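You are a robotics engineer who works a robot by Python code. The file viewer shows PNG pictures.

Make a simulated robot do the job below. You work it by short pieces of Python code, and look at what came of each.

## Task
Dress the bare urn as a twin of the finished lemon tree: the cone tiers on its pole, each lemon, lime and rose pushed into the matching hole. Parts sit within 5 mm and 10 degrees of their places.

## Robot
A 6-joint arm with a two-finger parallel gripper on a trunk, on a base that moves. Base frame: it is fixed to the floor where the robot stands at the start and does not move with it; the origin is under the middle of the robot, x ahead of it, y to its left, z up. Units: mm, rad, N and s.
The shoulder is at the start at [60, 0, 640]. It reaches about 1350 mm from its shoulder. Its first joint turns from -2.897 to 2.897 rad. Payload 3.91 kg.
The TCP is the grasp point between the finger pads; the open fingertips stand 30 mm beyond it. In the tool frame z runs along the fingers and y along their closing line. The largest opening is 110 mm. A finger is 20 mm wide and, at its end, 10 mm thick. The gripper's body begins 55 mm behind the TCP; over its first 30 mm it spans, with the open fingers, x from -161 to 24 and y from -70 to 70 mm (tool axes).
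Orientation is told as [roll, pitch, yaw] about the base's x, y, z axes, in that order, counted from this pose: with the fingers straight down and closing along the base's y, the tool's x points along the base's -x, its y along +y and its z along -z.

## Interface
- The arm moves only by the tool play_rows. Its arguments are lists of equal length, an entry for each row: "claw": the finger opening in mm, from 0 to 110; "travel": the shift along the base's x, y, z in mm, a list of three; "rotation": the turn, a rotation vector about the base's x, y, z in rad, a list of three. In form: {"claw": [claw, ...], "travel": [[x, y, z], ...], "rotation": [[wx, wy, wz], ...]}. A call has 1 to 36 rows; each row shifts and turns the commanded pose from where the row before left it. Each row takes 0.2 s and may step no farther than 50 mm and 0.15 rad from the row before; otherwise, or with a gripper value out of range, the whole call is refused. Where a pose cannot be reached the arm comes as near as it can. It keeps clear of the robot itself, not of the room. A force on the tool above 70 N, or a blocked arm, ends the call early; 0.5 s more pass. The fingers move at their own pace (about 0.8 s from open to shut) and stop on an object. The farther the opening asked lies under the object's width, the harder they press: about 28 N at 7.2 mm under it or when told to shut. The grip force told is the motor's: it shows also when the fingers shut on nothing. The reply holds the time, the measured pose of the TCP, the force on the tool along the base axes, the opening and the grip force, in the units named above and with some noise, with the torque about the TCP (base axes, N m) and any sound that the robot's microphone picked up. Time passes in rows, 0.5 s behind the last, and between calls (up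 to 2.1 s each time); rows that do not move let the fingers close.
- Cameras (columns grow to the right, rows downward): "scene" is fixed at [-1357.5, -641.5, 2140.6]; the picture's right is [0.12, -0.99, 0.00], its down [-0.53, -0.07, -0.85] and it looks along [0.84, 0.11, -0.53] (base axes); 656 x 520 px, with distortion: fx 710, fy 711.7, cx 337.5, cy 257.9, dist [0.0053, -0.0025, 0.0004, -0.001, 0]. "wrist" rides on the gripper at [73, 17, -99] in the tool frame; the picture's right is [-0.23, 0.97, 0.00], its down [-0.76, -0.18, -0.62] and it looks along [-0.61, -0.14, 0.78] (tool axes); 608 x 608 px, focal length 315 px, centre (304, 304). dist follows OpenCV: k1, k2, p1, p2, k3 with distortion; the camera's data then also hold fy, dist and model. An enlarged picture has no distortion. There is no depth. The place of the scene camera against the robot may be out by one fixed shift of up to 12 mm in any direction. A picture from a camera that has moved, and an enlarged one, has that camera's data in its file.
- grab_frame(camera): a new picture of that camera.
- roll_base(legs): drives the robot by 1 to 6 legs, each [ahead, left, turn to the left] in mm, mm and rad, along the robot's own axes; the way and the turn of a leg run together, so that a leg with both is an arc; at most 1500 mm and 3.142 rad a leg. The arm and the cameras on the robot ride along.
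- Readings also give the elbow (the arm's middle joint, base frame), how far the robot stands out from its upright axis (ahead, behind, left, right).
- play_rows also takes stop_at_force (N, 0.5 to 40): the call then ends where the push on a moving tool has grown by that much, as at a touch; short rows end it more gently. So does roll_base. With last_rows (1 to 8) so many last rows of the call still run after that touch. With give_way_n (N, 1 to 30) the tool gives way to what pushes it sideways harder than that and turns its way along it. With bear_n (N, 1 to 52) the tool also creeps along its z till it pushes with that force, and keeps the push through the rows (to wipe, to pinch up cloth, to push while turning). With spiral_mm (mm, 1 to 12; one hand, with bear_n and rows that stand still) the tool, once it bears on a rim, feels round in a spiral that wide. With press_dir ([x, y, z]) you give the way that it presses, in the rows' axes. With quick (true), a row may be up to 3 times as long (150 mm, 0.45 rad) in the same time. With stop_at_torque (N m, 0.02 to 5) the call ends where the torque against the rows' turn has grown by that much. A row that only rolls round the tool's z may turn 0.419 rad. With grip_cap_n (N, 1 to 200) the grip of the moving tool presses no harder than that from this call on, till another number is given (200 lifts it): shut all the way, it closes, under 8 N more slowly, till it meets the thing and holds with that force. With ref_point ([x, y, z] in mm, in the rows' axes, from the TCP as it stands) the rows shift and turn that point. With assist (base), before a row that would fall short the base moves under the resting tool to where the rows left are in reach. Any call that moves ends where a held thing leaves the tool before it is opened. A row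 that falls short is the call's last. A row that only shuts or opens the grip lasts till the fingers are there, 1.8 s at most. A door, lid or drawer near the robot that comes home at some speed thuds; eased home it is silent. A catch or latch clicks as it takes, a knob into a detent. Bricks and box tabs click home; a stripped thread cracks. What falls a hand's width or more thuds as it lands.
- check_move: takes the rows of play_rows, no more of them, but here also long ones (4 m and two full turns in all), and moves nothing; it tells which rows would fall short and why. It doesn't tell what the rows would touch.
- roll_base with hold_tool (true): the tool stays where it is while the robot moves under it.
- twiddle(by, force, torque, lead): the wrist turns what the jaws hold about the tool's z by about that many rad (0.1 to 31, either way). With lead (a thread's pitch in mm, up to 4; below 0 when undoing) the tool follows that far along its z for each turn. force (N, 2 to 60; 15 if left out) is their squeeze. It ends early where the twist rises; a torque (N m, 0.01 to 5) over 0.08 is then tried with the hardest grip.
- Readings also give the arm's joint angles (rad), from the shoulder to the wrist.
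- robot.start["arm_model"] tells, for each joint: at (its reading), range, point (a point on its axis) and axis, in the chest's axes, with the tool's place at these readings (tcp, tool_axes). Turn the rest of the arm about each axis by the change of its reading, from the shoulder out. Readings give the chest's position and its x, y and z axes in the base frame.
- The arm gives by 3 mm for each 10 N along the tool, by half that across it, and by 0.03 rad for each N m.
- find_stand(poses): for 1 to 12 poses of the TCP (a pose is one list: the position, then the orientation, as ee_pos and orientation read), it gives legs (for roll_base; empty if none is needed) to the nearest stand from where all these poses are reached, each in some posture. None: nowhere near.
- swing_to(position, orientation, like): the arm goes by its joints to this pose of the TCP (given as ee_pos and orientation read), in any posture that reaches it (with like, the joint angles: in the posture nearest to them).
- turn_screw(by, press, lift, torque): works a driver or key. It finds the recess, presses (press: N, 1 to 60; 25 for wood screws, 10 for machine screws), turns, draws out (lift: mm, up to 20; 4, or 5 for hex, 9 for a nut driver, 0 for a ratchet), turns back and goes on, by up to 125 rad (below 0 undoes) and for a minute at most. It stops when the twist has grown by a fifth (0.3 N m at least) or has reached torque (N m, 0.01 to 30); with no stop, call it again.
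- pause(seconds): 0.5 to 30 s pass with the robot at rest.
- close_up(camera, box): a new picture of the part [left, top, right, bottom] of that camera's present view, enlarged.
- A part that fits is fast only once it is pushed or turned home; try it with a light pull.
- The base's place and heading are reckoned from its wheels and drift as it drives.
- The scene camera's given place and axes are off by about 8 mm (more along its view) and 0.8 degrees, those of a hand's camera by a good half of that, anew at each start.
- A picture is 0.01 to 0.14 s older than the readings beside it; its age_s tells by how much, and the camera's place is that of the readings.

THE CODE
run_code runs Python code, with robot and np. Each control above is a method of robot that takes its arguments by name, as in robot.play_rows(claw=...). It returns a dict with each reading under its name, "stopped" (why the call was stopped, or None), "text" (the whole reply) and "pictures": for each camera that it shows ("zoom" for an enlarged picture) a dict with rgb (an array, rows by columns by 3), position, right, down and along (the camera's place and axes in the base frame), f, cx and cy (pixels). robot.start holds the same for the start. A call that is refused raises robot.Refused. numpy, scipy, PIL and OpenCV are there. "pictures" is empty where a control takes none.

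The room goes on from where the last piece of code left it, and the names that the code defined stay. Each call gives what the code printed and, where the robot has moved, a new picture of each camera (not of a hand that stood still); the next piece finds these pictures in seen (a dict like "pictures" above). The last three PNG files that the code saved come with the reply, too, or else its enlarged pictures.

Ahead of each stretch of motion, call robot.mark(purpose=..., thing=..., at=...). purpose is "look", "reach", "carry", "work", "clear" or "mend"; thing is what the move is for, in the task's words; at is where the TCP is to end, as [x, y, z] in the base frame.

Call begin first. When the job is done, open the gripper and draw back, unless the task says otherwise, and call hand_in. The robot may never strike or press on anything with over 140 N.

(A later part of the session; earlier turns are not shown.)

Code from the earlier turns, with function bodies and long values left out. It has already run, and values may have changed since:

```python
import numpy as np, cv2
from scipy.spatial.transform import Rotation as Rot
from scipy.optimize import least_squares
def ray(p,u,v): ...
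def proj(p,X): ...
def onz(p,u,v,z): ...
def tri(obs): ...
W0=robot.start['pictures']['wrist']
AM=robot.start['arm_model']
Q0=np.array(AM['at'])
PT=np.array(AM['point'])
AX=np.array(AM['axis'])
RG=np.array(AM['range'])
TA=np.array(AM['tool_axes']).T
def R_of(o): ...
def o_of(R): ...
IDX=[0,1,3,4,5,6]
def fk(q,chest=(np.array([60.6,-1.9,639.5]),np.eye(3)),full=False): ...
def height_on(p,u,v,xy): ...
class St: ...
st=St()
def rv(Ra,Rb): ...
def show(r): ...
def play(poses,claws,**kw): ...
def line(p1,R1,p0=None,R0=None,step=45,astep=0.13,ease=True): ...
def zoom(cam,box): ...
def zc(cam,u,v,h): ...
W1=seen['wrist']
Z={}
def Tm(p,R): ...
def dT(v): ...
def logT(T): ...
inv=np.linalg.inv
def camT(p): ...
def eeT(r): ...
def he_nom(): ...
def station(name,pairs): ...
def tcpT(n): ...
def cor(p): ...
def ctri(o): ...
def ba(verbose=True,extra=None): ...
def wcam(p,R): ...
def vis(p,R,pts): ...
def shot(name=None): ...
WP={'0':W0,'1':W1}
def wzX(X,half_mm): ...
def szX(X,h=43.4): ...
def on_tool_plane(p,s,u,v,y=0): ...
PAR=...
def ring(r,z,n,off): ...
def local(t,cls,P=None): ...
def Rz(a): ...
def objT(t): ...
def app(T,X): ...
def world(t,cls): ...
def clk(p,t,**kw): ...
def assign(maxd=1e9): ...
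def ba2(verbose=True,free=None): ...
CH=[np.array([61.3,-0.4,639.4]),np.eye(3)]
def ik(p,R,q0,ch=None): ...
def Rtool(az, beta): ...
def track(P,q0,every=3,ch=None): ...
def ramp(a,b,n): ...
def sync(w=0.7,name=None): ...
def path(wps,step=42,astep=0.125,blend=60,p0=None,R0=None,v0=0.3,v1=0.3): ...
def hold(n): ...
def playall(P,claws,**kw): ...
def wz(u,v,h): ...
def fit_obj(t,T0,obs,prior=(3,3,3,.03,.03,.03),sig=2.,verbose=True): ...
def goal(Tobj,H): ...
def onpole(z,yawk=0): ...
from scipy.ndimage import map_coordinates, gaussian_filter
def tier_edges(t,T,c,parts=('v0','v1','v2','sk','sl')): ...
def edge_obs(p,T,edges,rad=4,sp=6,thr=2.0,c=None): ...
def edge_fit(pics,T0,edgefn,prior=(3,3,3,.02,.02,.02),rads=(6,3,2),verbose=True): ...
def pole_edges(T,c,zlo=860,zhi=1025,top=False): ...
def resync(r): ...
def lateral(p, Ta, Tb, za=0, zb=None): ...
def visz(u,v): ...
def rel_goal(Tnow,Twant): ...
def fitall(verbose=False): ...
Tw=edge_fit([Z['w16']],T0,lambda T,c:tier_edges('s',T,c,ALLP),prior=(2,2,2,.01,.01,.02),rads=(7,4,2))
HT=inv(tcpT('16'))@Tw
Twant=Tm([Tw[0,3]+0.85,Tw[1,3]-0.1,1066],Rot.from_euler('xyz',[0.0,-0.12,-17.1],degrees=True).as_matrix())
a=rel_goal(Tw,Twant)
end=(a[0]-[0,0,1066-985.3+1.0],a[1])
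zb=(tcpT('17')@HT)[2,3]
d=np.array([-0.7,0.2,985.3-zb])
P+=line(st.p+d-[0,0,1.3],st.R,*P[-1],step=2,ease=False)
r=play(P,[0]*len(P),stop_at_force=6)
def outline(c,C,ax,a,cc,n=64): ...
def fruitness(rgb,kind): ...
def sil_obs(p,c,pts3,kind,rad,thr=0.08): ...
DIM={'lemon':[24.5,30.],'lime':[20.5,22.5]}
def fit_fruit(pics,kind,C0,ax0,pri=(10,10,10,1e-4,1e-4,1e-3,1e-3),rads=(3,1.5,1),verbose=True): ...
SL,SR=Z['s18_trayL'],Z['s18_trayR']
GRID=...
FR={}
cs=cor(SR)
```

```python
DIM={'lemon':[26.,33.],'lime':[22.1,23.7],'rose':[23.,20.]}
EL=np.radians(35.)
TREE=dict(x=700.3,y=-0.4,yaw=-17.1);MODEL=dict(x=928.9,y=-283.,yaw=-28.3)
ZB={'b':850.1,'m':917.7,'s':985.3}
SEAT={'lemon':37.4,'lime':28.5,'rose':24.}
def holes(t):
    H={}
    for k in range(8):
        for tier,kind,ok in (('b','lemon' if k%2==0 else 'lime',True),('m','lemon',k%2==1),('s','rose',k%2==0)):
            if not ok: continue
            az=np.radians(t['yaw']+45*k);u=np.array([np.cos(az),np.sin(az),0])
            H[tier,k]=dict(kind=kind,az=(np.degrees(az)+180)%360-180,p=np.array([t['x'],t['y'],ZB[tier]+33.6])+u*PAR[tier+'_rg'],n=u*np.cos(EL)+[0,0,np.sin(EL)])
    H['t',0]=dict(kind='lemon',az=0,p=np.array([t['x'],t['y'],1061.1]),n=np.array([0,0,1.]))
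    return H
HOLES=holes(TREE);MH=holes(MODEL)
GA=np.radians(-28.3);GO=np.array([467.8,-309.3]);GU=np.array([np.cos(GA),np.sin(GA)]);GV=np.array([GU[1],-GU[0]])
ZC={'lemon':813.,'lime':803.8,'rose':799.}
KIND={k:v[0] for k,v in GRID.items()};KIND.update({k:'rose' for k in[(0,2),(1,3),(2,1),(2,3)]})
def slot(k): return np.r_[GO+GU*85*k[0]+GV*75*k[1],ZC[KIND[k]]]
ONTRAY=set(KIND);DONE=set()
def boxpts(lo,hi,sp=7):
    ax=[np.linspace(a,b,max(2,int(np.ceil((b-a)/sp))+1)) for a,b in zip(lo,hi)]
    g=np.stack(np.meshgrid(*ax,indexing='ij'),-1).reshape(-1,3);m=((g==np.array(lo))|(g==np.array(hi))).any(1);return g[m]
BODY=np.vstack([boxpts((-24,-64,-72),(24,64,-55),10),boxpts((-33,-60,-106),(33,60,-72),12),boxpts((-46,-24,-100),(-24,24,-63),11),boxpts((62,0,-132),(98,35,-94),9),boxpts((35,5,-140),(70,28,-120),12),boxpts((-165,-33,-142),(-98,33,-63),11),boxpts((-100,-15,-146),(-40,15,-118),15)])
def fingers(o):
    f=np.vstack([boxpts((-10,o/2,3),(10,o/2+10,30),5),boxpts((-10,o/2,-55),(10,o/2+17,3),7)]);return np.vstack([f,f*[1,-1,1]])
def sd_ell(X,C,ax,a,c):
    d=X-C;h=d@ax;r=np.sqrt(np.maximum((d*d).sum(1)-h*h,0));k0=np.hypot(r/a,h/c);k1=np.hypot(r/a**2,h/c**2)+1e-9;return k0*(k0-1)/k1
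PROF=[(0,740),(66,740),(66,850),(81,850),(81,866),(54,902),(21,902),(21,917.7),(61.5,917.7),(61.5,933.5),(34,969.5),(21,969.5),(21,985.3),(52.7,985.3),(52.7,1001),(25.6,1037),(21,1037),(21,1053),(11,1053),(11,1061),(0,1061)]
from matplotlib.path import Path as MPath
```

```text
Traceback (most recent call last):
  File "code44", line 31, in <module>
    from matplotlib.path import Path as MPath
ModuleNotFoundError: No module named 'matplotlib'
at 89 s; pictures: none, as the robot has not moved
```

```python
from scipy.ndimage import distance_transform_edt as edt
_im=np.zeros((700,500),np.uint8);cv2.fillPoly(_im,[np.array([(round(r),round(z-700)) for r,z in PROF])],1);_sd=edt(1-_im)-edt(_im)
def sd_tree(X,t):
    r=np.hypot(X[:,0]-t['x'],X[:,1]-t['y']);z=X[:,2]-700
    return map_coordinates(_sd,[z,r],order=1,mode='nearest')
UP=np.array([0,0,1.])
def env(X,tray,done,skip=None):
    out={'table':X[:,2]-740,'tree':sd_tree(X,TREE),'model':sd_tree(X,MODEL)}
    d=X[:,:2]-GO;a=d@GU;b=d@GV;q=np.stack([abs(a-85)-123,abs(b-187.5)-229,abs(X[:,2]-755)-15],1);out['tray']=np.linalg.norm(np.maximum(q,0),axis=1)+np.minimum(q.max(1),0)
    m=X.mean(0)
    def fr(name,C,n,kind):
        if np.linalg.norm(C-m)<520:
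            a,c=DIM[kind];v=sd_ell(X,C,n,a+(2 if kind=='rose' else 0),c+2);out[name]=np.minimum(out[name],v) if name in out else v
    for k,h in MH.items(): fr('model',h['p']+h['n']*SEAT[h['kind']],h['n'],h['kind'])
    for k in done:
        if k!=skip: h=HOLES[k];fr('fruit',h['p']+h['n']*SEAT[h['kind']],h['n'],h['kind'])
    for k in tray:
        if k!=skip: fr('trayfruit',slot(k),UP,KIND[k])
    return out
def clear(p,R,o,tray,done,q=None,held=None,skip=None):
    """smallest gaps: (fingers, hand body, arm, held thing)"""
    F=fingers(o);S=[np.array([0,0,z]) for z in(-120,-150,-180,-205)];rad=[44,44,50,66]
    X=np.vstack([F,BODY,S])@R.T+p;rr=np.r_[np.zeros(len(F)+len(BODY)),rad];grp=np.r_[np.zeros(len(F)),np.ones(len(BODY)),[2]*4]
    if q is not None:
        J=fk(q,CH,True)[2];A=np.linspace(J[3],J[4],9);X=np.vstack([X,A]);rr=np.r_[rr,np.linspace(60,50,9)];grp=np.r_[grp,[2]*9]
    if held is not None:
        C,s,kind=held;X=np.vstack([X,np.array([C,C+s*(SEAT[kind]+10),C+s*(SEAT[kind]+30)])@R.T+p]);rr=np.r_[rr,DIM[kind][1],3,3];grp=np.r_[grp,3,3,3]
    E=env(X,tray,done,skip);res=[]
    for g in range(4):
        m=grp==g
        res.append(min((round(float((v-rr)[m].min())),k) for k,v in E.items()) if m.any() else (999,''))
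    return res
ZG=19.
def stem_tool(al,de):
    al,de=np.radians([al,de]);return np.array([np.sin(al)*np.cos(de),np.sin(al)*np.sin(de),np.cos(al)])
def R_ins(h,al,rho=0,de=0):
    R=Rtool(h['az'],-(55-al)) if h['n'][2]<0.99 else Rtool(h['az'],al)
    R=R@Rz(-np.radians(de));return Rot.from_rotvec(h['n']*np.radians(rho)).as_matrix()@R
def qseed(R):
    q=np.array([0,0.3,0,1.3,0,1.5,0.]);q[6]=np.clip(-np.arctan2(-R[1,0],-R[0,0]),-2.9,2.9);return q
def test_hole(k,al,rho,de,done):
    h=HOLES[k];R=R_ins(h,al,rho,de);s=stem_tool(al,de);assert np.allclose(R@s,-h['n'],atol=1e-6)
    p0=h['p']+h['n']*SEAT[h['kind']]-R[:,2]*ZG;o=2*DIM[h['kind']][0]+9;out=[];q=qseed(R);mj=9
    for p in (p0,p0+h['n']*45,p0+h['n']*40-R[:,2]*30):
        q,e=ik(p,R,q);mj=min(mj,np.minimum(q-RG[:,0],RG[:,1]-q)[IDX].min() if e<1e-3 else -e);out.append(clear(p,R,o,ONTRAY,done,q,skip=k))
    return [min(x[g] for x in out) for g in range(3)],round(float(mj),2),np.round(q[IDX],2).tolist()
for k in sorted(HOLES,key=lambda k:('bmst'.index(k[0]),k[1])):
    done=[j for j in HOLES if 'bmst'.index(j[0])<='bmst'.index(k[0])]
    print(k,HOLES[k]['kind'],round(HOLES[k]['az']),*test_hole(k,30,0,0,done))
```

```text
('b', 0) lemon -17 [(5, 'fruit'), (28, 'tree'), (33, 'tree')] 0.07 [0.08, 0.48, 1.14, 0.1, 1.94, 0.23]
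('b', 1) lime 28 [(3, 'fruit'), (19, 'tree'), (42, 'tree')] 0.12 [-0.12, 0.45, 1.21, -0.16, 1.89, -0.38]
('b', 2) lemon 73 [(5, 'fruit'), (28, 'tree'), (59, 'tree')] 0.35 [-0.3, 0.26, 1.48, -0.36, 1.66, -0.96]
('b', 3) lime 118 [(3, 'fruit'), (19, 'tree'), (51, 'tree')] 0.67 [-0.35, -0.03, 1.84, -0.45, 1.3, -1.59]
('b', 4) lemon 163 [(5, 'fruit'), (28, 'tree'), (59, 'tree')] 0.38 [-0.16, -0.29, 2.06, -0.22, 0.99, -2.6]
('b', 5) lime -152 [(3, 'fruit'), (19, 'tree'), (51, 'tree')] 0.51 [0.24, -0.23, 2.02, 0.33, 1.04, 2.29]
('b', 6) lemon -107 [(5, 'fruit'), (28, 'tree'), (59, 'tree')] 0.6 [0.37, 0.04, 1.75, 0.44, 1.41, 1.41]
('b', 7) lime -62 [(3, 'fruit'), (-21, 'model'), (51, 'model')] 0.29 [0.26, 0.31, 1.41, 0.32, 1.72, 0.82]
('m', 1) lemon 28 [(21, 'tree'), (55, 'tree'), (78, 'tree')] -0.01 [-0.12, 0.43, 1.1, -0.17, 2.01, -0.41]
('m', 3) lemon 118 [(21, 'tree'), (55, 'tree'), (78, 'tree')] 0.59 [-0.34, -0.04, 1.71, -0.43, 1.42, -1.67]
('m', 5) lemon -152 [(21, 'tree'), (55, 'tree'), (78, 'tree')] 0.62 [0.22, -0.22, 1.89, 0.31, 1.16, 2.35]
('m', 7) lemon -62 [(21, 'tree'), (-18, 'model'), (78, 'tree')] 0.17 [0.25, 0.3, 1.3, 0.33, 1.84, 0.87]
('s', 0) rose -17 [(13, 'tree'), (72, 'tree'), (97, 'tree')] -0.13 [0.07, 0.39, 1.04, 0.12, 2.01, 0.27]
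('s', 2) rose 73 [(13, 'tree'), (72, 'tree'), (97, 'tree')] 0.16 [-0.26, 0.23, 1.28, -0.38, 1.85, -1.08]
('s', 4) rose 163 [(13, 'tree'), (72, 'tree'), (97, 'tree')] 0.29 [-0.12, -0.23, 1.78, -0.18, 1.2, -2.69]
('s', 6) rose -107 [(13, 'tree'), (72, 'tree'), (97, 'tree')] 0.42 [0.31, 0.03, 1.52, 0.44, 1.59, 1.56]
('t', 0) lemon 0 [(30, 'fruit'), (93, 'fruit'), (119, 'fruit')] 0.82 [0.0, -0.11, 1.54, 0.0, 1.19, -0.0]
at 89 s; pictures: none, as the robot has not moved
```

```python
for k,opts in {('b',0):[(33,0,0),(35,0,0)],('b',1):[(33,0,0)],('b',7):[(30,0,20),(30,0,-20),(30,0,30),(30,0,-30),(30,25,0),(30,-25,0),(30,40,0),(30,-40,0),(30,-20,20),(30,20,-20),(30,20,20),(30,-20,-20),(42,0,0),(42,0,15),(42,0,-15)],
  ('m',7):[(30,0,20),(30,0,-20),(30,0,30),(30,0,-30),(30,30,0),(30,-30,0),(30,45,0),(30,-45,0),(30,60,0),(30,-60,0),(30,-25,15),(30,25,-15),(30,25,15),(30,-25,-15),(45,0,0),(45,20,0),(45,-20,0)],('m',1):[(36,0,0),(40,0,0)],('s',0):[(42,0,0),(45,0,0),(48,0,0)]}.items():
    done=[j for j in HOLES if 'bmst'.index(j[0])<='bmst'.index(k[0])]
    for o in opts: print(k,o,*test_hole(k,*o,done))
```

```text
('b', 0) (33, 0, 0) [(6, 'fruit'), (20, 'tree'), (36, 'tree')] 0.12 [0.08, 0.46, 1.17, 0.09, 1.88, 0.23]
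('b', 0) (35, 0, 0) [(6, 'fruit'), (15, 'tree'), (36, 'tree')] 0.16 [0.08, 0.45, 1.19, 0.08, 1.85, 0.23]
('b', 1) (33, 0, 0) [(3, 'fruit'), (12, 'tree'), (42, 'tree')] 0.17 [-0.12, 0.42, 1.24, -0.14, 1.84, -0.38]
('b', 7) (30, 0, 20) [(4, 'fruit'), (-27, 'model'), (51, 'model')] 0.29 [0.26, 0.31, 1.41, 0.32, 1.72, 0.47]
('b', 7) (30, 0, -20) [(4, 'fruit'), (-8, 'model'), (51, 'model')] 0.29 [0.26, 0.31, 1.41, 0.32, 1.72, 1.17]
('b', 7) (30, 0, 30) [(3, 'fruit'), (-25, 'model'), (51, 'model')] 0.29 [0.26, 0.31, 1.41, 0.32, 1.72, 0.3]
('b', 7) (30, 0, -30) [(3, 'fruit'), (20, 'model'), (51, 'model')] 0.29 [0.26, 0.31, 1.41, 0.32, 1.72, 1.34]
('b', 7) (30, 25, 0) [(3, 'fruit'), (-22, 'model'), (56, 'tree')] 0.43 [0.32, 0.25, 1.51, 0.48, 1.58, 0.39]
('b', 7) (30, -25, 0) [(3, 'fruit'), (-17, 'model'), (34, 'model')] 0.1 [0.22, 0.39, 1.31, 0.22, 1.91, 1.21]
('b', 7) (30, 40, 0) [(3, 'fruit'), (-24, 'model'), (63, 'fruit')] 0.47 [0.36, 0.24, 1.56, 0.6, 1.54, 0.11]
('b', 7) (30, -40, 0) [(3, 'fruit'), (-13, 'model'), (23, 'model')] -0.03 [0.21, 0.43, 1.27, 0.19, 2.01, 1.44]
('b', 7) (30, -20, 20) [(0, 'fruit'), (-27, 'model'), (38, 'model')] 0.14 [0.23, 0.37, 1.33, 0.23, 1.87, 0.79]
('b', 7) (30, 20, -20) [(0, 'fruit'), (-20, 'model'), (54, 'tree')] 0.41 [0.31, 0.26, 1.49, 0.45, 1.6, 0.83]
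('b', 7) (30, 20, 20) [(2, 'fruit'), (-21, 'model'), (54, 'tree')] 0.41 [0.31, 0.26, 1.49, 0.45, 1.6, 0.13]
('b', 7) (30, -20, -20) [(2, 'fruit'), (18, 'model'), (38, 'model')] 0.14 [0.23, 0.37, 1.33, 0.23, 1.87, 1.49]
('b', 7) (42, 0, 0) [(3, 'fruit'), (-18, 'model'), (29, 'tree')] 0.43 [0.21, 0.25, 1.47, 0.17, 1.57, 0.86]
('b', 7) (42, 0, 15) [(4, 'fruit'), (-20, 'model'), (29, 'tree')] 0.43 [0.21, 0.25, 1.47, 0.17, 1.57, 0.6]
('b', 7) (42, 0, -15) [(4, 'fruit'), (1, 'tree'), (29, 'tree')] 0.43 [0.21, 0.25, 1.47, 0.17, 1.57, 1.12]
('m', 7) (30, 0, 20) [(10, 'tree'), (-19, 'model'), (78, 'tree')] 0.17 [0.25, 0.3, 1.3, 0.33, 1.84, 0.52]
('m', 7) (30, 0, -20) [(10, 'tree'), (27, 'model'), (78, 'tree')] 0.17 [0.25, 0.3, 1.3, 0.33, 1.84, 1.22]
('m', 7) (30, 0, 30) [(4, 'tree'), (-8, 'model'), (78, 'tree')] 0.17 [0.25, 0.3, 1.3, 0.33, 1.84, 0.35]
('m', 7) (30, 0, -30) [(4, 'tree'), (45, 'model'), (78, 'tree')] 0.17 [0.25, 0.3, 1.3, 0.33, 1.84, 1.39]
('m', 7) (30, 30, 0) [(7, 'tree'), (-15, 'model'), (82, 'tree')] 0.34 [0.32, 0.23, 1.42, 0.53, 1.67, 0.37]
('m', 7) (30, -30, 0) [(7, 'tree'), (20, 'model'), (71, 'model')] -0.07 [0.21, 0.37, 1.21, 0.22, 2.01, 1.33]
('m', 7) (30, 45, 0) [(-2, 'tree'), (-21, 'model'), (85, 'tree')] 0.38 [0.36, 0.21, 1.47, 0.65, 1.63, 0.1]
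('m', 7) (30, -45, 0) [(-2, 'tree'), (33, 'model'), (56, 'model')] -0.19 [0.21, 0.38, 1.2, 0.21, 2.01, 1.55]
('m', 7) (30, 60, 0) [(-8, 'tree'), (-2, 'model'), (88, 'tree')] 0.38 [0.39, 0.21, 1.51, 0.77, 1.63, -0.17]
('m', 7) (30, -60, 0) [(-8, 'tree'), (39, 'model'), (39, 'model')] -0.32 [0.21, 0.39, 1.2, 0.23, 2.01, 1.79]
('m', 7) (30, -25, 15) [(18, 'tree'), (-19, 'model'), (76, 'model')] -0.02 [0.22, 0.37, 1.21, 0.23, 2.01, 0.99]
('m', 7) (30, 25, -15) [(18, 'tree'), (-13, 'model'), (81, 'tree')] 0.32 [0.31, 0.23, 1.4, 0.49, 1.69, 0.72]
('m', 7) (30, 25, 15) [(0, 'tree'), (-12, 'model'), (81, 'tree')] 0.32 [0.31, 0.23, 1.4, 0.49, 1.69, 0.19]
('m', 7) (30, -25, -15) [(0, 'tree'), (46, 'tree'), (76, 'model')] -0.02 [0.22, 0.37, 1.21, 0.23, 2.01, 1.52]
('m', 7) (45, 0, 0) [(20, 'tree'), (6, 'model'), (52, 'tree')] 0.34 [0.19, 0.22, 1.36, 0.14, 1.66, 0.9]
('m', 7) (45, 20, 0) [(12, 'tree'), (14, 'model'), (57, 'tree')] 0.53 [0.25, 0.15, 1.48, 0.32, 1.48, 0.58]
('m', 7) (45, -20, 0) [(12, 'tree'), (12, 'model'), (57, 'tree')] 0.12 [0.15, 0.32, 1.25, 0.02, 1.89, 1.17]
('m', 1) (36, 0, 0) [(21, 'tree'), (48, 'tree'), (68, 'tree')] 0.1 [-0.11, 0.39, 1.15, -0.13, 1.91, -0.4]
('m', 1) (40, 0, 0) [(21, 'tree'), (44, 'tree'), (61, 'tree')] 0.17 [-0.1, 0.36, 1.18, -0.1, 1.84, -0.4]
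('s', 0) (42, 0, 0) [(13, 'tree'), (62, 'tree'), (88, 'tree')] 0.08 [0.06, 0.35, 1.09, 0.06, 1.93, 0.26]
('s', 0) (45, 0, 0) [(13, 'tree'), (60, 'tree'), (85, 'tree')] 0.13 [0.05, 0.32, 1.12, 0.05, 1.87, 0.25]
('s', 0) (48, 0, 0) [(13, 'tree'), (57, 'tree'), (82, 'tree')] 0.19 [0.05, 0.3, 1.15, 0.03, 1.81, 0.26]
at 89 s; pictures: none, as the robot has not moved
```

```python
AXN={i:AX[i]/np.linalg.norm(AX[i]) for i in IDX};KX={i:np.array([[0,-a[2],a[1]],[a[2],0,-a[0]],[-a[1],a[0],0]]) for i,a in AXN.items()};TCP0=np.array(AM['tcp']);I3=np.eye(3)
def fkj(q):
    R=I3;t=CH[0];P=[];A=[]
    for i in IDX:
        d=q[i]-Q0[i];Ri=I3+np.sin(d)*KX[i]+(1-np.cos(d))*KX[i]@KX[i];P.append(R@PT[i]+t);A.append(R@AXN[i]);t=R@(PT[i]-Ri@PT[i])+t;R=R@Ri
    return R@TCP0+t,R@TA,np.array(P),np.array(A)
def ikf(p,R,q0):
    q=np.array(q0,float)
    for _ in range(30):
        pp,RR,P,A=fkj(q);e=np.r_[(p-pp)/300,cv2.Rodrigues(R@RR.T)[0].ravel()]
        if np.linalg.norm(e)<1e-4: break
        J=np.vstack([np.cross(A,pp-P).T/300,A.T]);d=np.linalg.solve(J.T@J+1e-4*np.eye(6),J.T@e);q[IDX]+=d*min(1,0.4/abs(d).max())
    return q,(np.minimum(q-RG[:,0],RG[:,1]-q)[IDX].min() if np.linalg.norm(e)<1e-3 else -1)
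def fk(q,chest=None,full=False):
    p,R,P,A=fkj(np.array(q,float));return (p,R,P) if full else (p,R)
def check(P,o,q0,held=None,skip=None,tray=None,done=None):
    q=np.array(q0,float);rows=[];os_=np.broadcast_to(o,len(P))
    for (p,R),oo in zip(P,os_):
        q2,m=ikf(p,R,q);dq=abs(q2-q).max();q=q2
        rows.append((clear(p,R,oo,ONTRAY if tray is None else tray,DONE if done is None else done,q,held,skip),m,dq,abs(q[5])))
    return rows,q
def summ(rows):
    return dict(fing=min(r[0][0] for r in rows),body=min(r[0][1] for r in rows),arm=min(r[0][2] for r in rows),held=min(r[0][3] for r in rows),joint=round(float(min(r[1] for r in rows)),2),dq=round(float(max(r[2] for r in rows)),2),q6=round(float(min(r[3] for r in rows)),2),n=len(rows))
OPT={k:(30,0,0) for k in HOLES};OPT.update({('b',7):(30,-5,-30),('m',7):(33,0,-22),('m',1):(37,0,0),('s',0):(43,0,0),('b',0):(31,0,0)})
OPEN={'lemon':64,'lime':56,'rose':62}
def R_pick(az,al,de): return Rtool(az,al)@Rz(-np.radians(de))
def pick_options(hk,slots=None,top=6):
    h=HOLES[hk];al,rho,de=OPT[hk];out=[]
    for k in slots or [k for k in ONTRAY if KIND[k]==h['kind']]:
        for da in range(-90,91,10):
            az=h['az']+da
            if abs(az)>200: continue
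            R=R_pick(az,al,de);p=slot(k)-R[:,2]*ZG
            q0=qseed(R);q0[6]=np.clip(-np.radians(az),-2.9,2.9);q0[0]=-np.arctan2(p[1],p[0]-60)
            rows,q=check([(p,R),(p+[0,0,130],R)],OPEN[h['kind']],q0,skip=k);s=summ(rows)
            cost=abs(da)*0.15+np.linalg.norm(slot(k)-h['p'])*0.02+4*max(0,9-s['fing'][0])+3*max(0,18-s['body'][0])+max(0,30-s['arm'][0])+200*max(0,0.15-s['joint'])+100*max(0,0.35-s['q6'])
            out.append((round(cost,1),k,round(az),s))
    out.sort(key=lambda x:x[0]);return out[:top]
for x in pick_options(('b',6)): print(x)
```

```text
(np.float64(8.1), (1, 1), -107, {'fing': (9, 'trayfruit'), 'body': (35, 'trayfruit'), 'arm': (61, 'trayfruit'), 'held': (999, ''), 'joint': 0.53, 'dq': 0.74, 'q6': 1.0, 'n': 2})
(np.float64(8.2), (0, 1), -107, {'fing': (15, 'trayfruit'), 'body': (38, 'trayfruit'), 'arm': (61, 'trayfruit'), 'held': (999, ''), 'joint': 0.38, 'dq': 0.88, 'q6': 0.99, 'n': 2})
(np.float64(9.5), (1, 2), -107, {'fing': (15, 'trayfruit'), 'body': (20, 'trayfruit'), 'arm': (42, 'trayfruit'), 'held': (999, ''), 'joint': 0.55, 'dq': 0.72, 'q6': 0.94, 'n': 2})
(np.float64(9.6), (1, 1), -117, {'fing': (12, 'trayfruit'), 'body': (38, 'trayfruit'), 'arm': (60, 'trayfruit'), 'held': (999, ''), 'joint': 0.57, 'dq': 0.7, 'q6': 1.1, 'n': 2})
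(np.float64(9.7), (0, 1), -117, {'fing': (13, 'trayfruit'), 'body': (38, 'trayfruit'), 'arm': (60, 'trayfruit'), 'held': (999, ''), 'joint': 0.41, 'dq': 0.85, 'q6': 1.08, 'n': 2})
(np.float64(9.7), (0, 1), -97, {'fing': (15, 'trayfruit'), 'body': (37, 'trayfruit'), 'arm': (63, 'trayfruit'), 'held': (999, ''), 'joint': 0.35, 'dq': 0.91, 'q6': 0.9, 'n': 2})
at 89 s; pictures: none, as the robot has not moved
```

```python
sk,az,hk=(0,1),-107,('b',6)
Rg=R_pick(az,30,0);pg=slot(sk)-Rg[:,2]*ZG
def appdir(R): d=UP-R[:,2];return d/np.linalg.norm(d)
pre=pg+appdir(Rg)*75
P=path([(st.p+[0,8,85],st.R,50),([520,-270,1120],Rg,130),(pre+appdir(Rg)*60,Rg,50),(pre,Rg)],p0=st.p+[0,0,1.5])
rows,q=check(P,64,st.last['joint angles']);print(summ(rows[1:]))
s=summ(rows[2:]);assert min(s['fing'][0],s['body'][0],s['arm'][0])>12 and s['joint']>-0.0
robot.mark(purpose='clear',thing='small cone tier',at=(st.p+[0,8,85]).tolist())
r=play([(st.p+[0,0,1.5],st.R)]*2,[64,64])
robot.mark(purpose='reach',thing='lemon',at=pg.tolist())
r=playall(P,64);show(r);shot('19')
Z['w19']=wzX(slot(sk),55)
Z['s19']=szX([700,0,940],46)
```

```text
{'fing': (25, 'tree'), 'body': (94, 'tree'), 'arm': (116, 'tree'), 'held': (999, ''), 'joint': 0.07, 'dq': 0.07, 'q6': 1.13, 'n': 17}
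t 94.2 stop None pos [441.7, -351.0, 900.3] ori [-0.001, -0.525, -1.862] F [-0.7, 0.3, -0.1] M [0.03, 0.02, -0.02] open 64.4 grip 0.1 q [0.552, -0.159, 0.0, 2.096, -0.567, 1.124, 1.541]
at 94 s; pictures: scene, wrist, 125_zoom.png, 126_zoom.png
```

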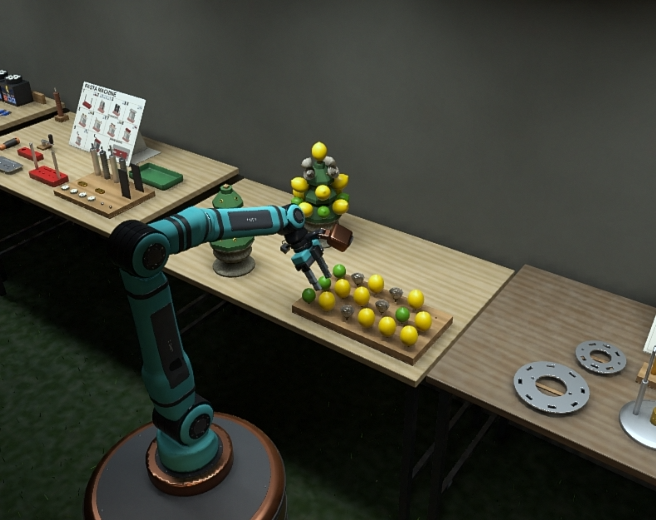

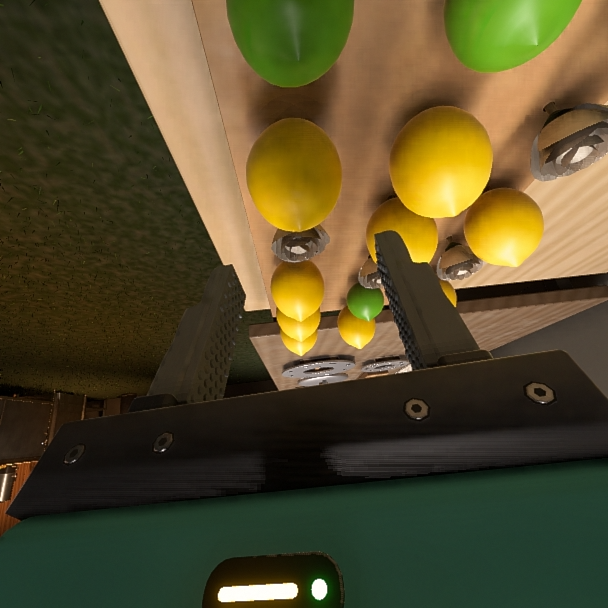

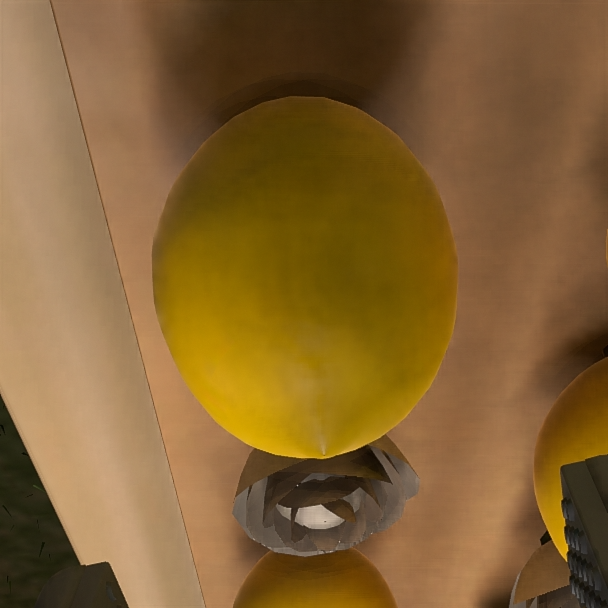

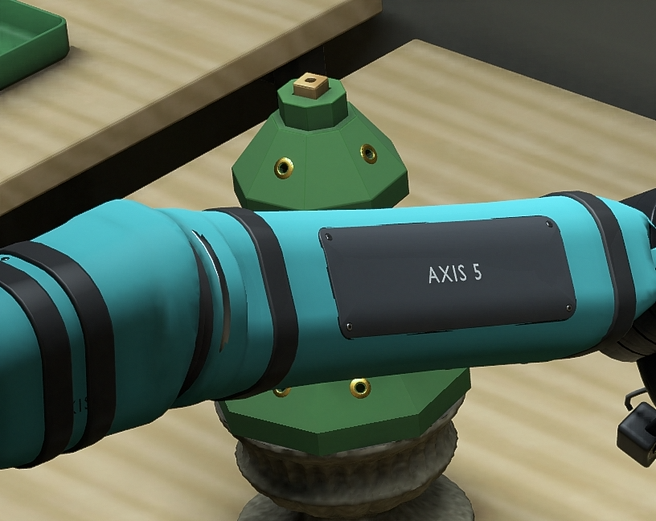

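```python
Z['w19_b']=wz(455,190,100);Z['w19_rose']=wz(557,140,51)
for k,pics in {(0,1):[SL,Z['w19']],(1,1):[SL,Z['w19_b']],(2,2):[SL,Z['w19_b']],(0,0):[SL,WP['19']],(1,0):[SL,WP['19']],(1,4):[SR,WP['19']],(0,3):[SR,WP['19']],(1,5):[SR,WP['19']]}.items():
    print(k,'grid',slot(k),end=' ');FR[k]=fit_fruit(pics,KIND[k],slot(k),UP,pri=(10,10,10,1e-4,1e-4,2,2),rads=(5,2.5,1.5))
sync(0.7)
```

```text
(0, 1) grid [ 432.2 -375.3  813. ] lemon [ 434.1 -373.3  810.8] ax [-0.0, 0.0, 1.0] a 26.66 c 32.73 n [62, 55] med 0.93
(1, 1) grid [ 507.1 -415.6  813. ] lemon [ 508.2 -413.6  810.8] ax [-0.0, 0.0, 1.0] a 26.87 c 32.32 n [63, 36] med 0.95
(2, 2) grid [ 546.4 -522.   813. ] lemon [ 547.1 -520.   810.4] ax [-0.0, -0.0, 1.0] a 26.94 c 32.46 n [64, 47] med 1.00
(0, 0) grid [ 467.8 -309.3  803.8] lime [ 469.4 -309.4  803.6] ax [0.0, 0.0, 1.0] a 22.37 c 23.92 n [58, 33] med 0.38
(1, 0) grid [ 542.6 -349.6  803.8] lime [ 543.3 -349.6  803.6] ax [0.0, 0.0, 1.0] a 22.46 c 23.36 n [62, 30] med 0.53
(1, 4) grid [ 400.4 -613.7  803.8] lime [ 401.7 -613.5  803.5] ax [0.0, -0.0, 1.0] a 22.32 c 23.77 n [56, 47] med 0.46
(0, 3) grid [ 361.1 -507.4  813. ] lemon [ 362.6 -505.4  811.2] ax [-0.0, 0.0, 1.0] a 26.23 c 33.27 n [64, 42] med 0.64
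(1, 5) grid [ 364.9 -679.8  813. ] lemon [ 365.7 -677.9  811.2] ax [0.0, 0.0, 1.0] a 26.11 c 33.13 n [64, 45] med 0.65
actual-commanded [ 0.9 -2.9 -1.8] [-1.4  1.2  5.7]
at 94 s; pictures: 128_zoom.png, 129_zoom.png
```

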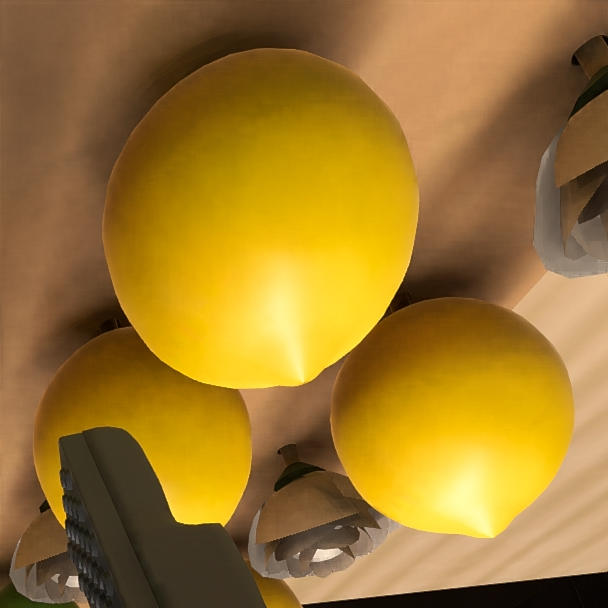

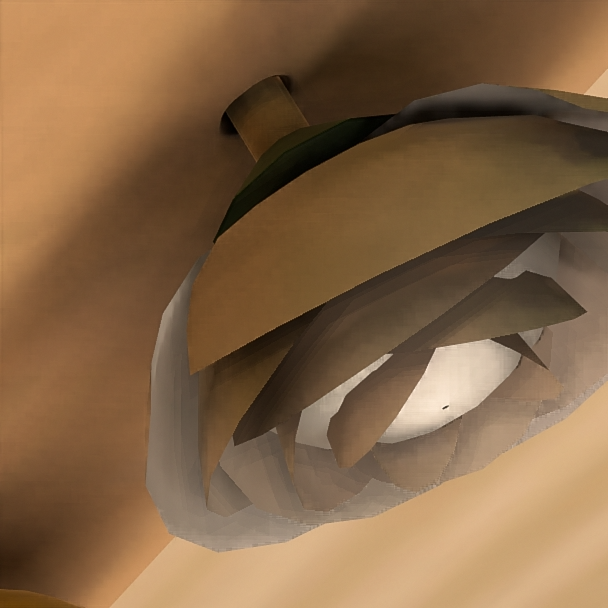

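```python
GO=np.array([469.1,-308.8]);ZC.update(lemon=811.,lime=803.6);DIM['lemon']=[26.5,32.7];DIM['lime']=[22.3,23.7]
pg=slot(sk)-Rg[:,2]*ZG
P=path([(pg,Rg)],step=30,v0=0.5,v1=0.25)
r=play(P,[64]*len(P));show(r);shot('20')
Z['w20']=wzX(slot(sk),50)
C20=fit_fruit([Z['w20']],'lemon',slot(sk),UP,pri=(3,3,3,1e-4,1e-4,.01,.01));print('in tool',app(inv(tcpT('20')),C20[0]),slot(sk))
```

```text
t 95.6 stop None pos [435.9, -364.4, 827.1] ori [-0.001, -0.524, -1.87] F [-0.1, 0.1, -0.2] M [-0.04, 0.02, 0.04] open 64.4 grip 0.2 q [0.581, -0.103, 0.0, 2.185, -0.611, 0.993, 1.614]
lemon [ 433.6 -371.8  810. ] ax [-0.0, 0.0, 1.0] a 26.50 c 32.70 n [37] med 0.67
in tool [ 1.6 -0.6 18.3] [ 433.5 -374.8  811. ]
at 96 s; pictures: scene, wrist, 132_zoom.png
```

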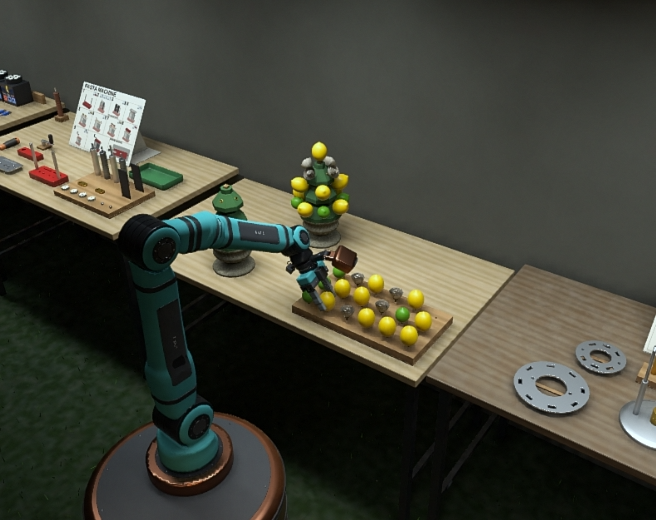

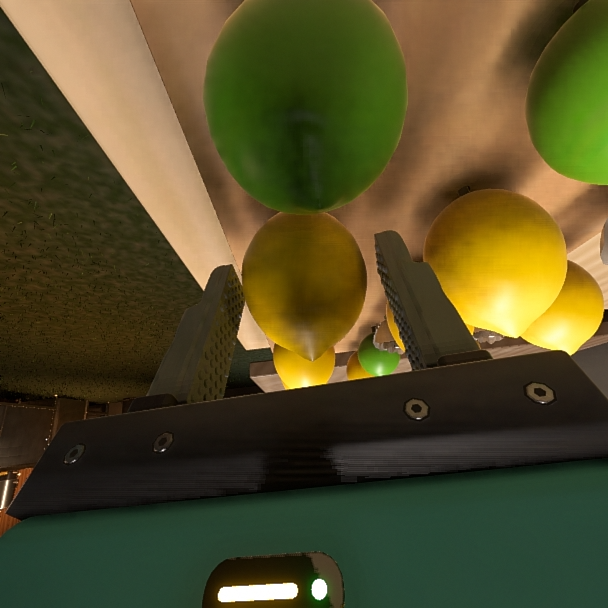

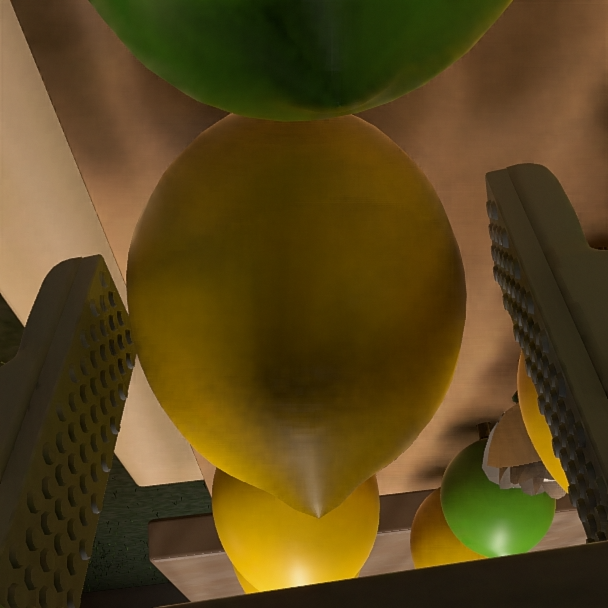

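```python
robot.mark(purpose='carry',thing='lemon',at=(HOLES[hk]['p']+HOLES[hk]['n']*37).tolist())
r=play(hold(1),[0]);show(r)
P=path([(st.p+[0,0,95],st.R)],step=22,v0=0.2,v1=0.5)
r=play(P,[0]*len(P));show(r);shot('21');ONTRAY.discard(sk)
Z['w21']=wz(300,255,115);Z['w21_t']=wz(297,190,51)
Z['s21']=szX(st.p-[0,0,40])
```

```text
t 96.7 stop None pos [435.9, -365.7, 826.8] ori [0.006, -0.518, -1.873] F [0.1, -1.0, 0.7] M [-0.08, 0.01, -0.02] open 49.2 grip 27.0 q [0.585, -0.105, 0.0, 2.187, -0.606, 0.988, 1.611]
t 98.6 stop None pos [436.7, -365.1, 922.7] ori [0.003, -0.516, -1.873] F [0.4, -0.4, -0.3] M [0.0, 0.0, -0.02] open 49.2 grip 27.0 q [0.585, -0.161, 0.0, 2.054, -0.546, 1.147, 1.492]
at 99 s; pictures: scene, wrist, 137_zoom.png, 138_zoom.png, 139_zoom.png
```

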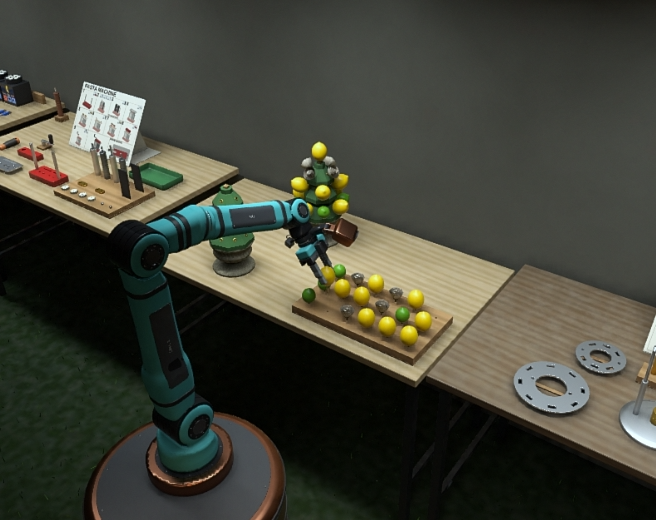

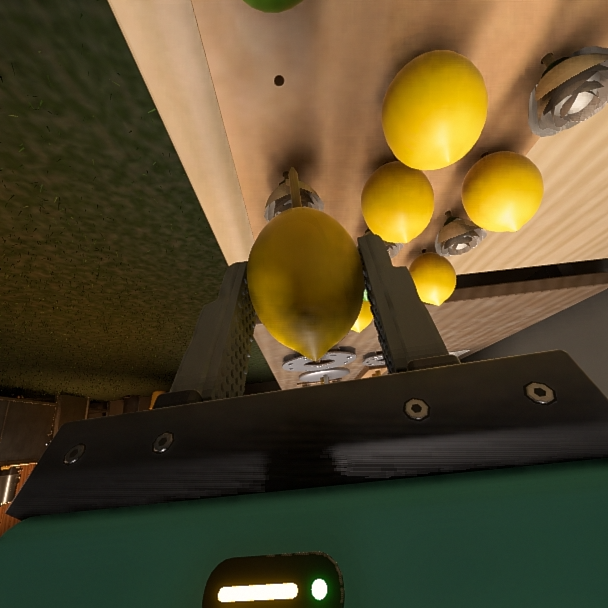

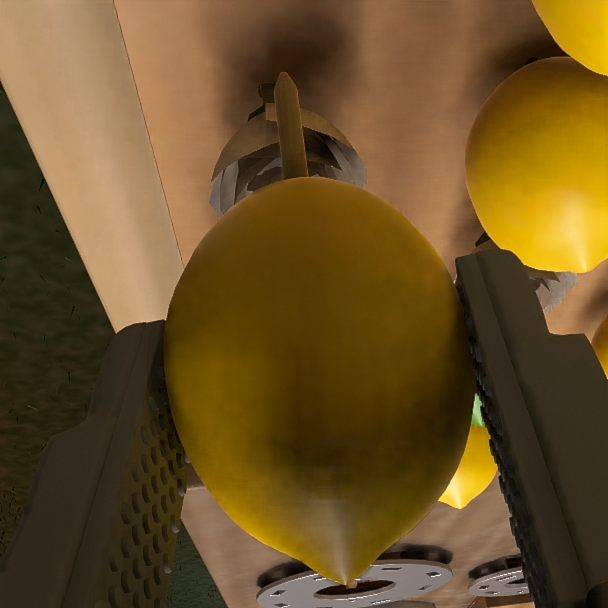

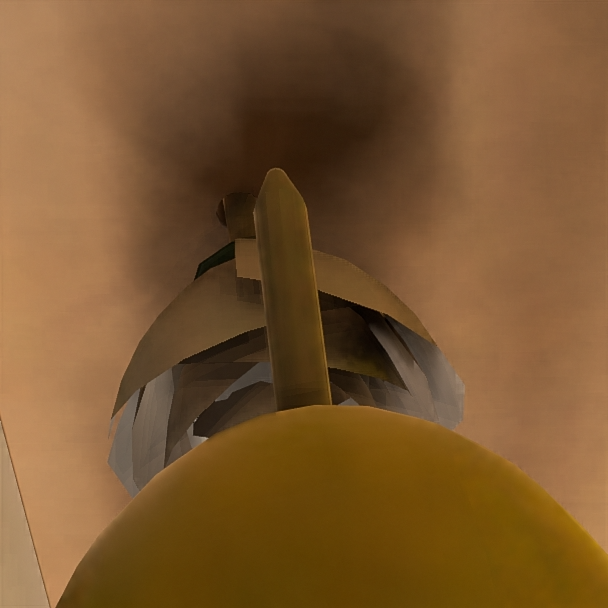

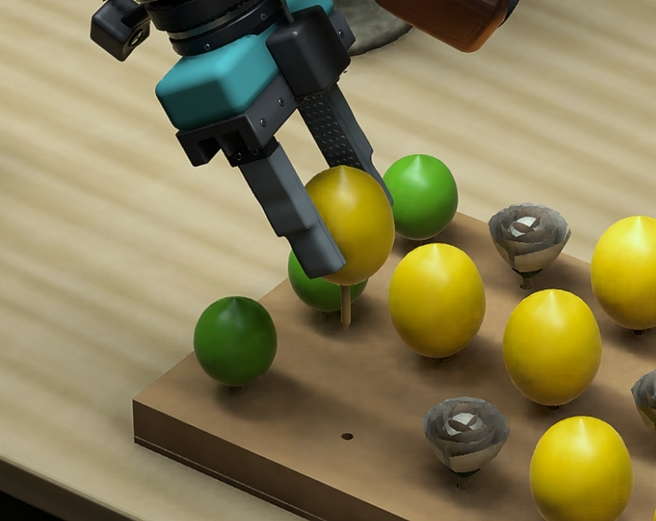

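```python
Ti=inv(tcpT('21'))
tip,e=ctri([(Z['w21_t'],276,169),(Z['s21'],346,329)]);print('tip',tip,e,app(Ti,tip))
nip,e=ctri([(Z['w21'],348,585),(Z['s21'],343,166)]);print('nip',nip,e,app(Ti,nip),np.linalg.norm(nip-tip))
hol,e=ctri([(WP['21'],279,80.3),(Z['s21'],347.5,436.5)]);print('tray hole',hol,e,slot(sk))
C=fit_fruit([Z['w21'],Z['s21']],'lemon',app(tcpT('21'),[1.5,0,18.5]),UP,pri=(3,3,3,.02,.02,.3,.3));print(app(Ti,C[0]),np.linalg.norm(C[0]-tip))
C=fit_fruit([Z['w21']],'lemon',app(tcpT('21'),[1.5,0,18.5]),UP,pri=(3,3,3,.02,.02,.01,.01));print(app(Ti,C[0]),np.linalg.norm(C[0]-tip))
for n,(p,u,v) in dict(tip=(Z['w21_t'],276,169),nip=(Z['w21'],348,585),stem=(Z['w21_t'],302,405)).items(): print(n,on_tool_plane(p,'21',u,v,0))
s=Ti[:3,:3]@(tip-nip);s/=np.linalg.norm(s);print(np.round(s,3).tolist(),np.degrees(np.arctan2(s[0],s[2])))
```

```text
tip [ 434.9 -374.6  840.1] [0.4, 0.4] [32.1  0.9 76.8]
nip [ 434.  -374.5  943. ] [0.6, 0.6] [-18.8   0.1 -12.6] 102.87922718692214
tray hole [ 434.4 -374.4  769.9] [0.6, 0.6] [ 433.5 -374.8  811. ]
lemon [ 434.7 -374.1  906. ] ax [0.043, -0.012, 0.999] a 26.23 c 32.84 n [50, 45] med 0.76
[-0.   0.6 19.3] 65.87757280812875
lemon [ 432.6 -376.8  903.8] ax [-0.006, -0.048, 0.999] a 26.50 c 32.70 n [54] med 1.10
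[-1.7 -0.6 22.8] 63.72226751870676
tip [30.6  0.  83.8]
nip [-17.1   0.  -13.5]
stem [19.2  0.  55.6]
[0.495, 0.007, 0.869] 29.650518009549693
at 99 s; pictures: none, as the robot has not moved
```

```python
LT={'lemon':66.,'lime':57.,'rose':52.};LN={'lemon':37.,'lime':27.}
def ins_pose(hk,Ct,gap,R=None):
    """TCP pose with the pick's point `gap` in front of the hole; Ct = fruit centre in the tool frame"""
    h=HOLES[hk];R=R_ins(h,*OPT[hk]) if R is None else R
    return h['p']+h['n']*(gap+LT[h['kind']])-R@Ct,R
Ct=np.array([-0.4,0.5,19.4]);sT=stem_tool(30,0);h=HOLES[hk]
pi_,Ri=ins_pose(hk,Ct,10)
P=path([(pi_+h['n']*60+[-30,-10,10],Ri,70),(pi_,Ri)],v0=0.4,v1=0.25)
rows,q=check(P,52,st.last['joint angles'],held=(Ct,sT,'lemon'));print(summ(rows))
r=playall(P,0);show(r);shot('22')
Z['w22_t']=wzX(h['p']+h['n']*8,20);Z['w22']=wz(300,215,160)
Z['s22']=szX(h['p']+[0,0,20])
```

```text
{'fing': (52, 'tree'), 'body': (65, 'tree'), 'arm': (96, 'tree'), 'held': (1, 'tree'), 'joint': 0.53, 'dq': 0.13, 'q6': 1.16, 'n': 12}
t 101.6 stop None pos [660.5, -127.2, 946.0] ori [-0.001, 0.438, -1.874] F [-0.5, 0.3, -0.8] M [-0.02, 0.0, -0.01] open 49.2 grip 27.5 q [0.349, 0.037, 0.0, 1.796, 0.449, 1.354, 1.415]
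at 102 s; pictures: scene, wrist, 143_zoom.png, 144_zoom.png, 145_zoom.png
```

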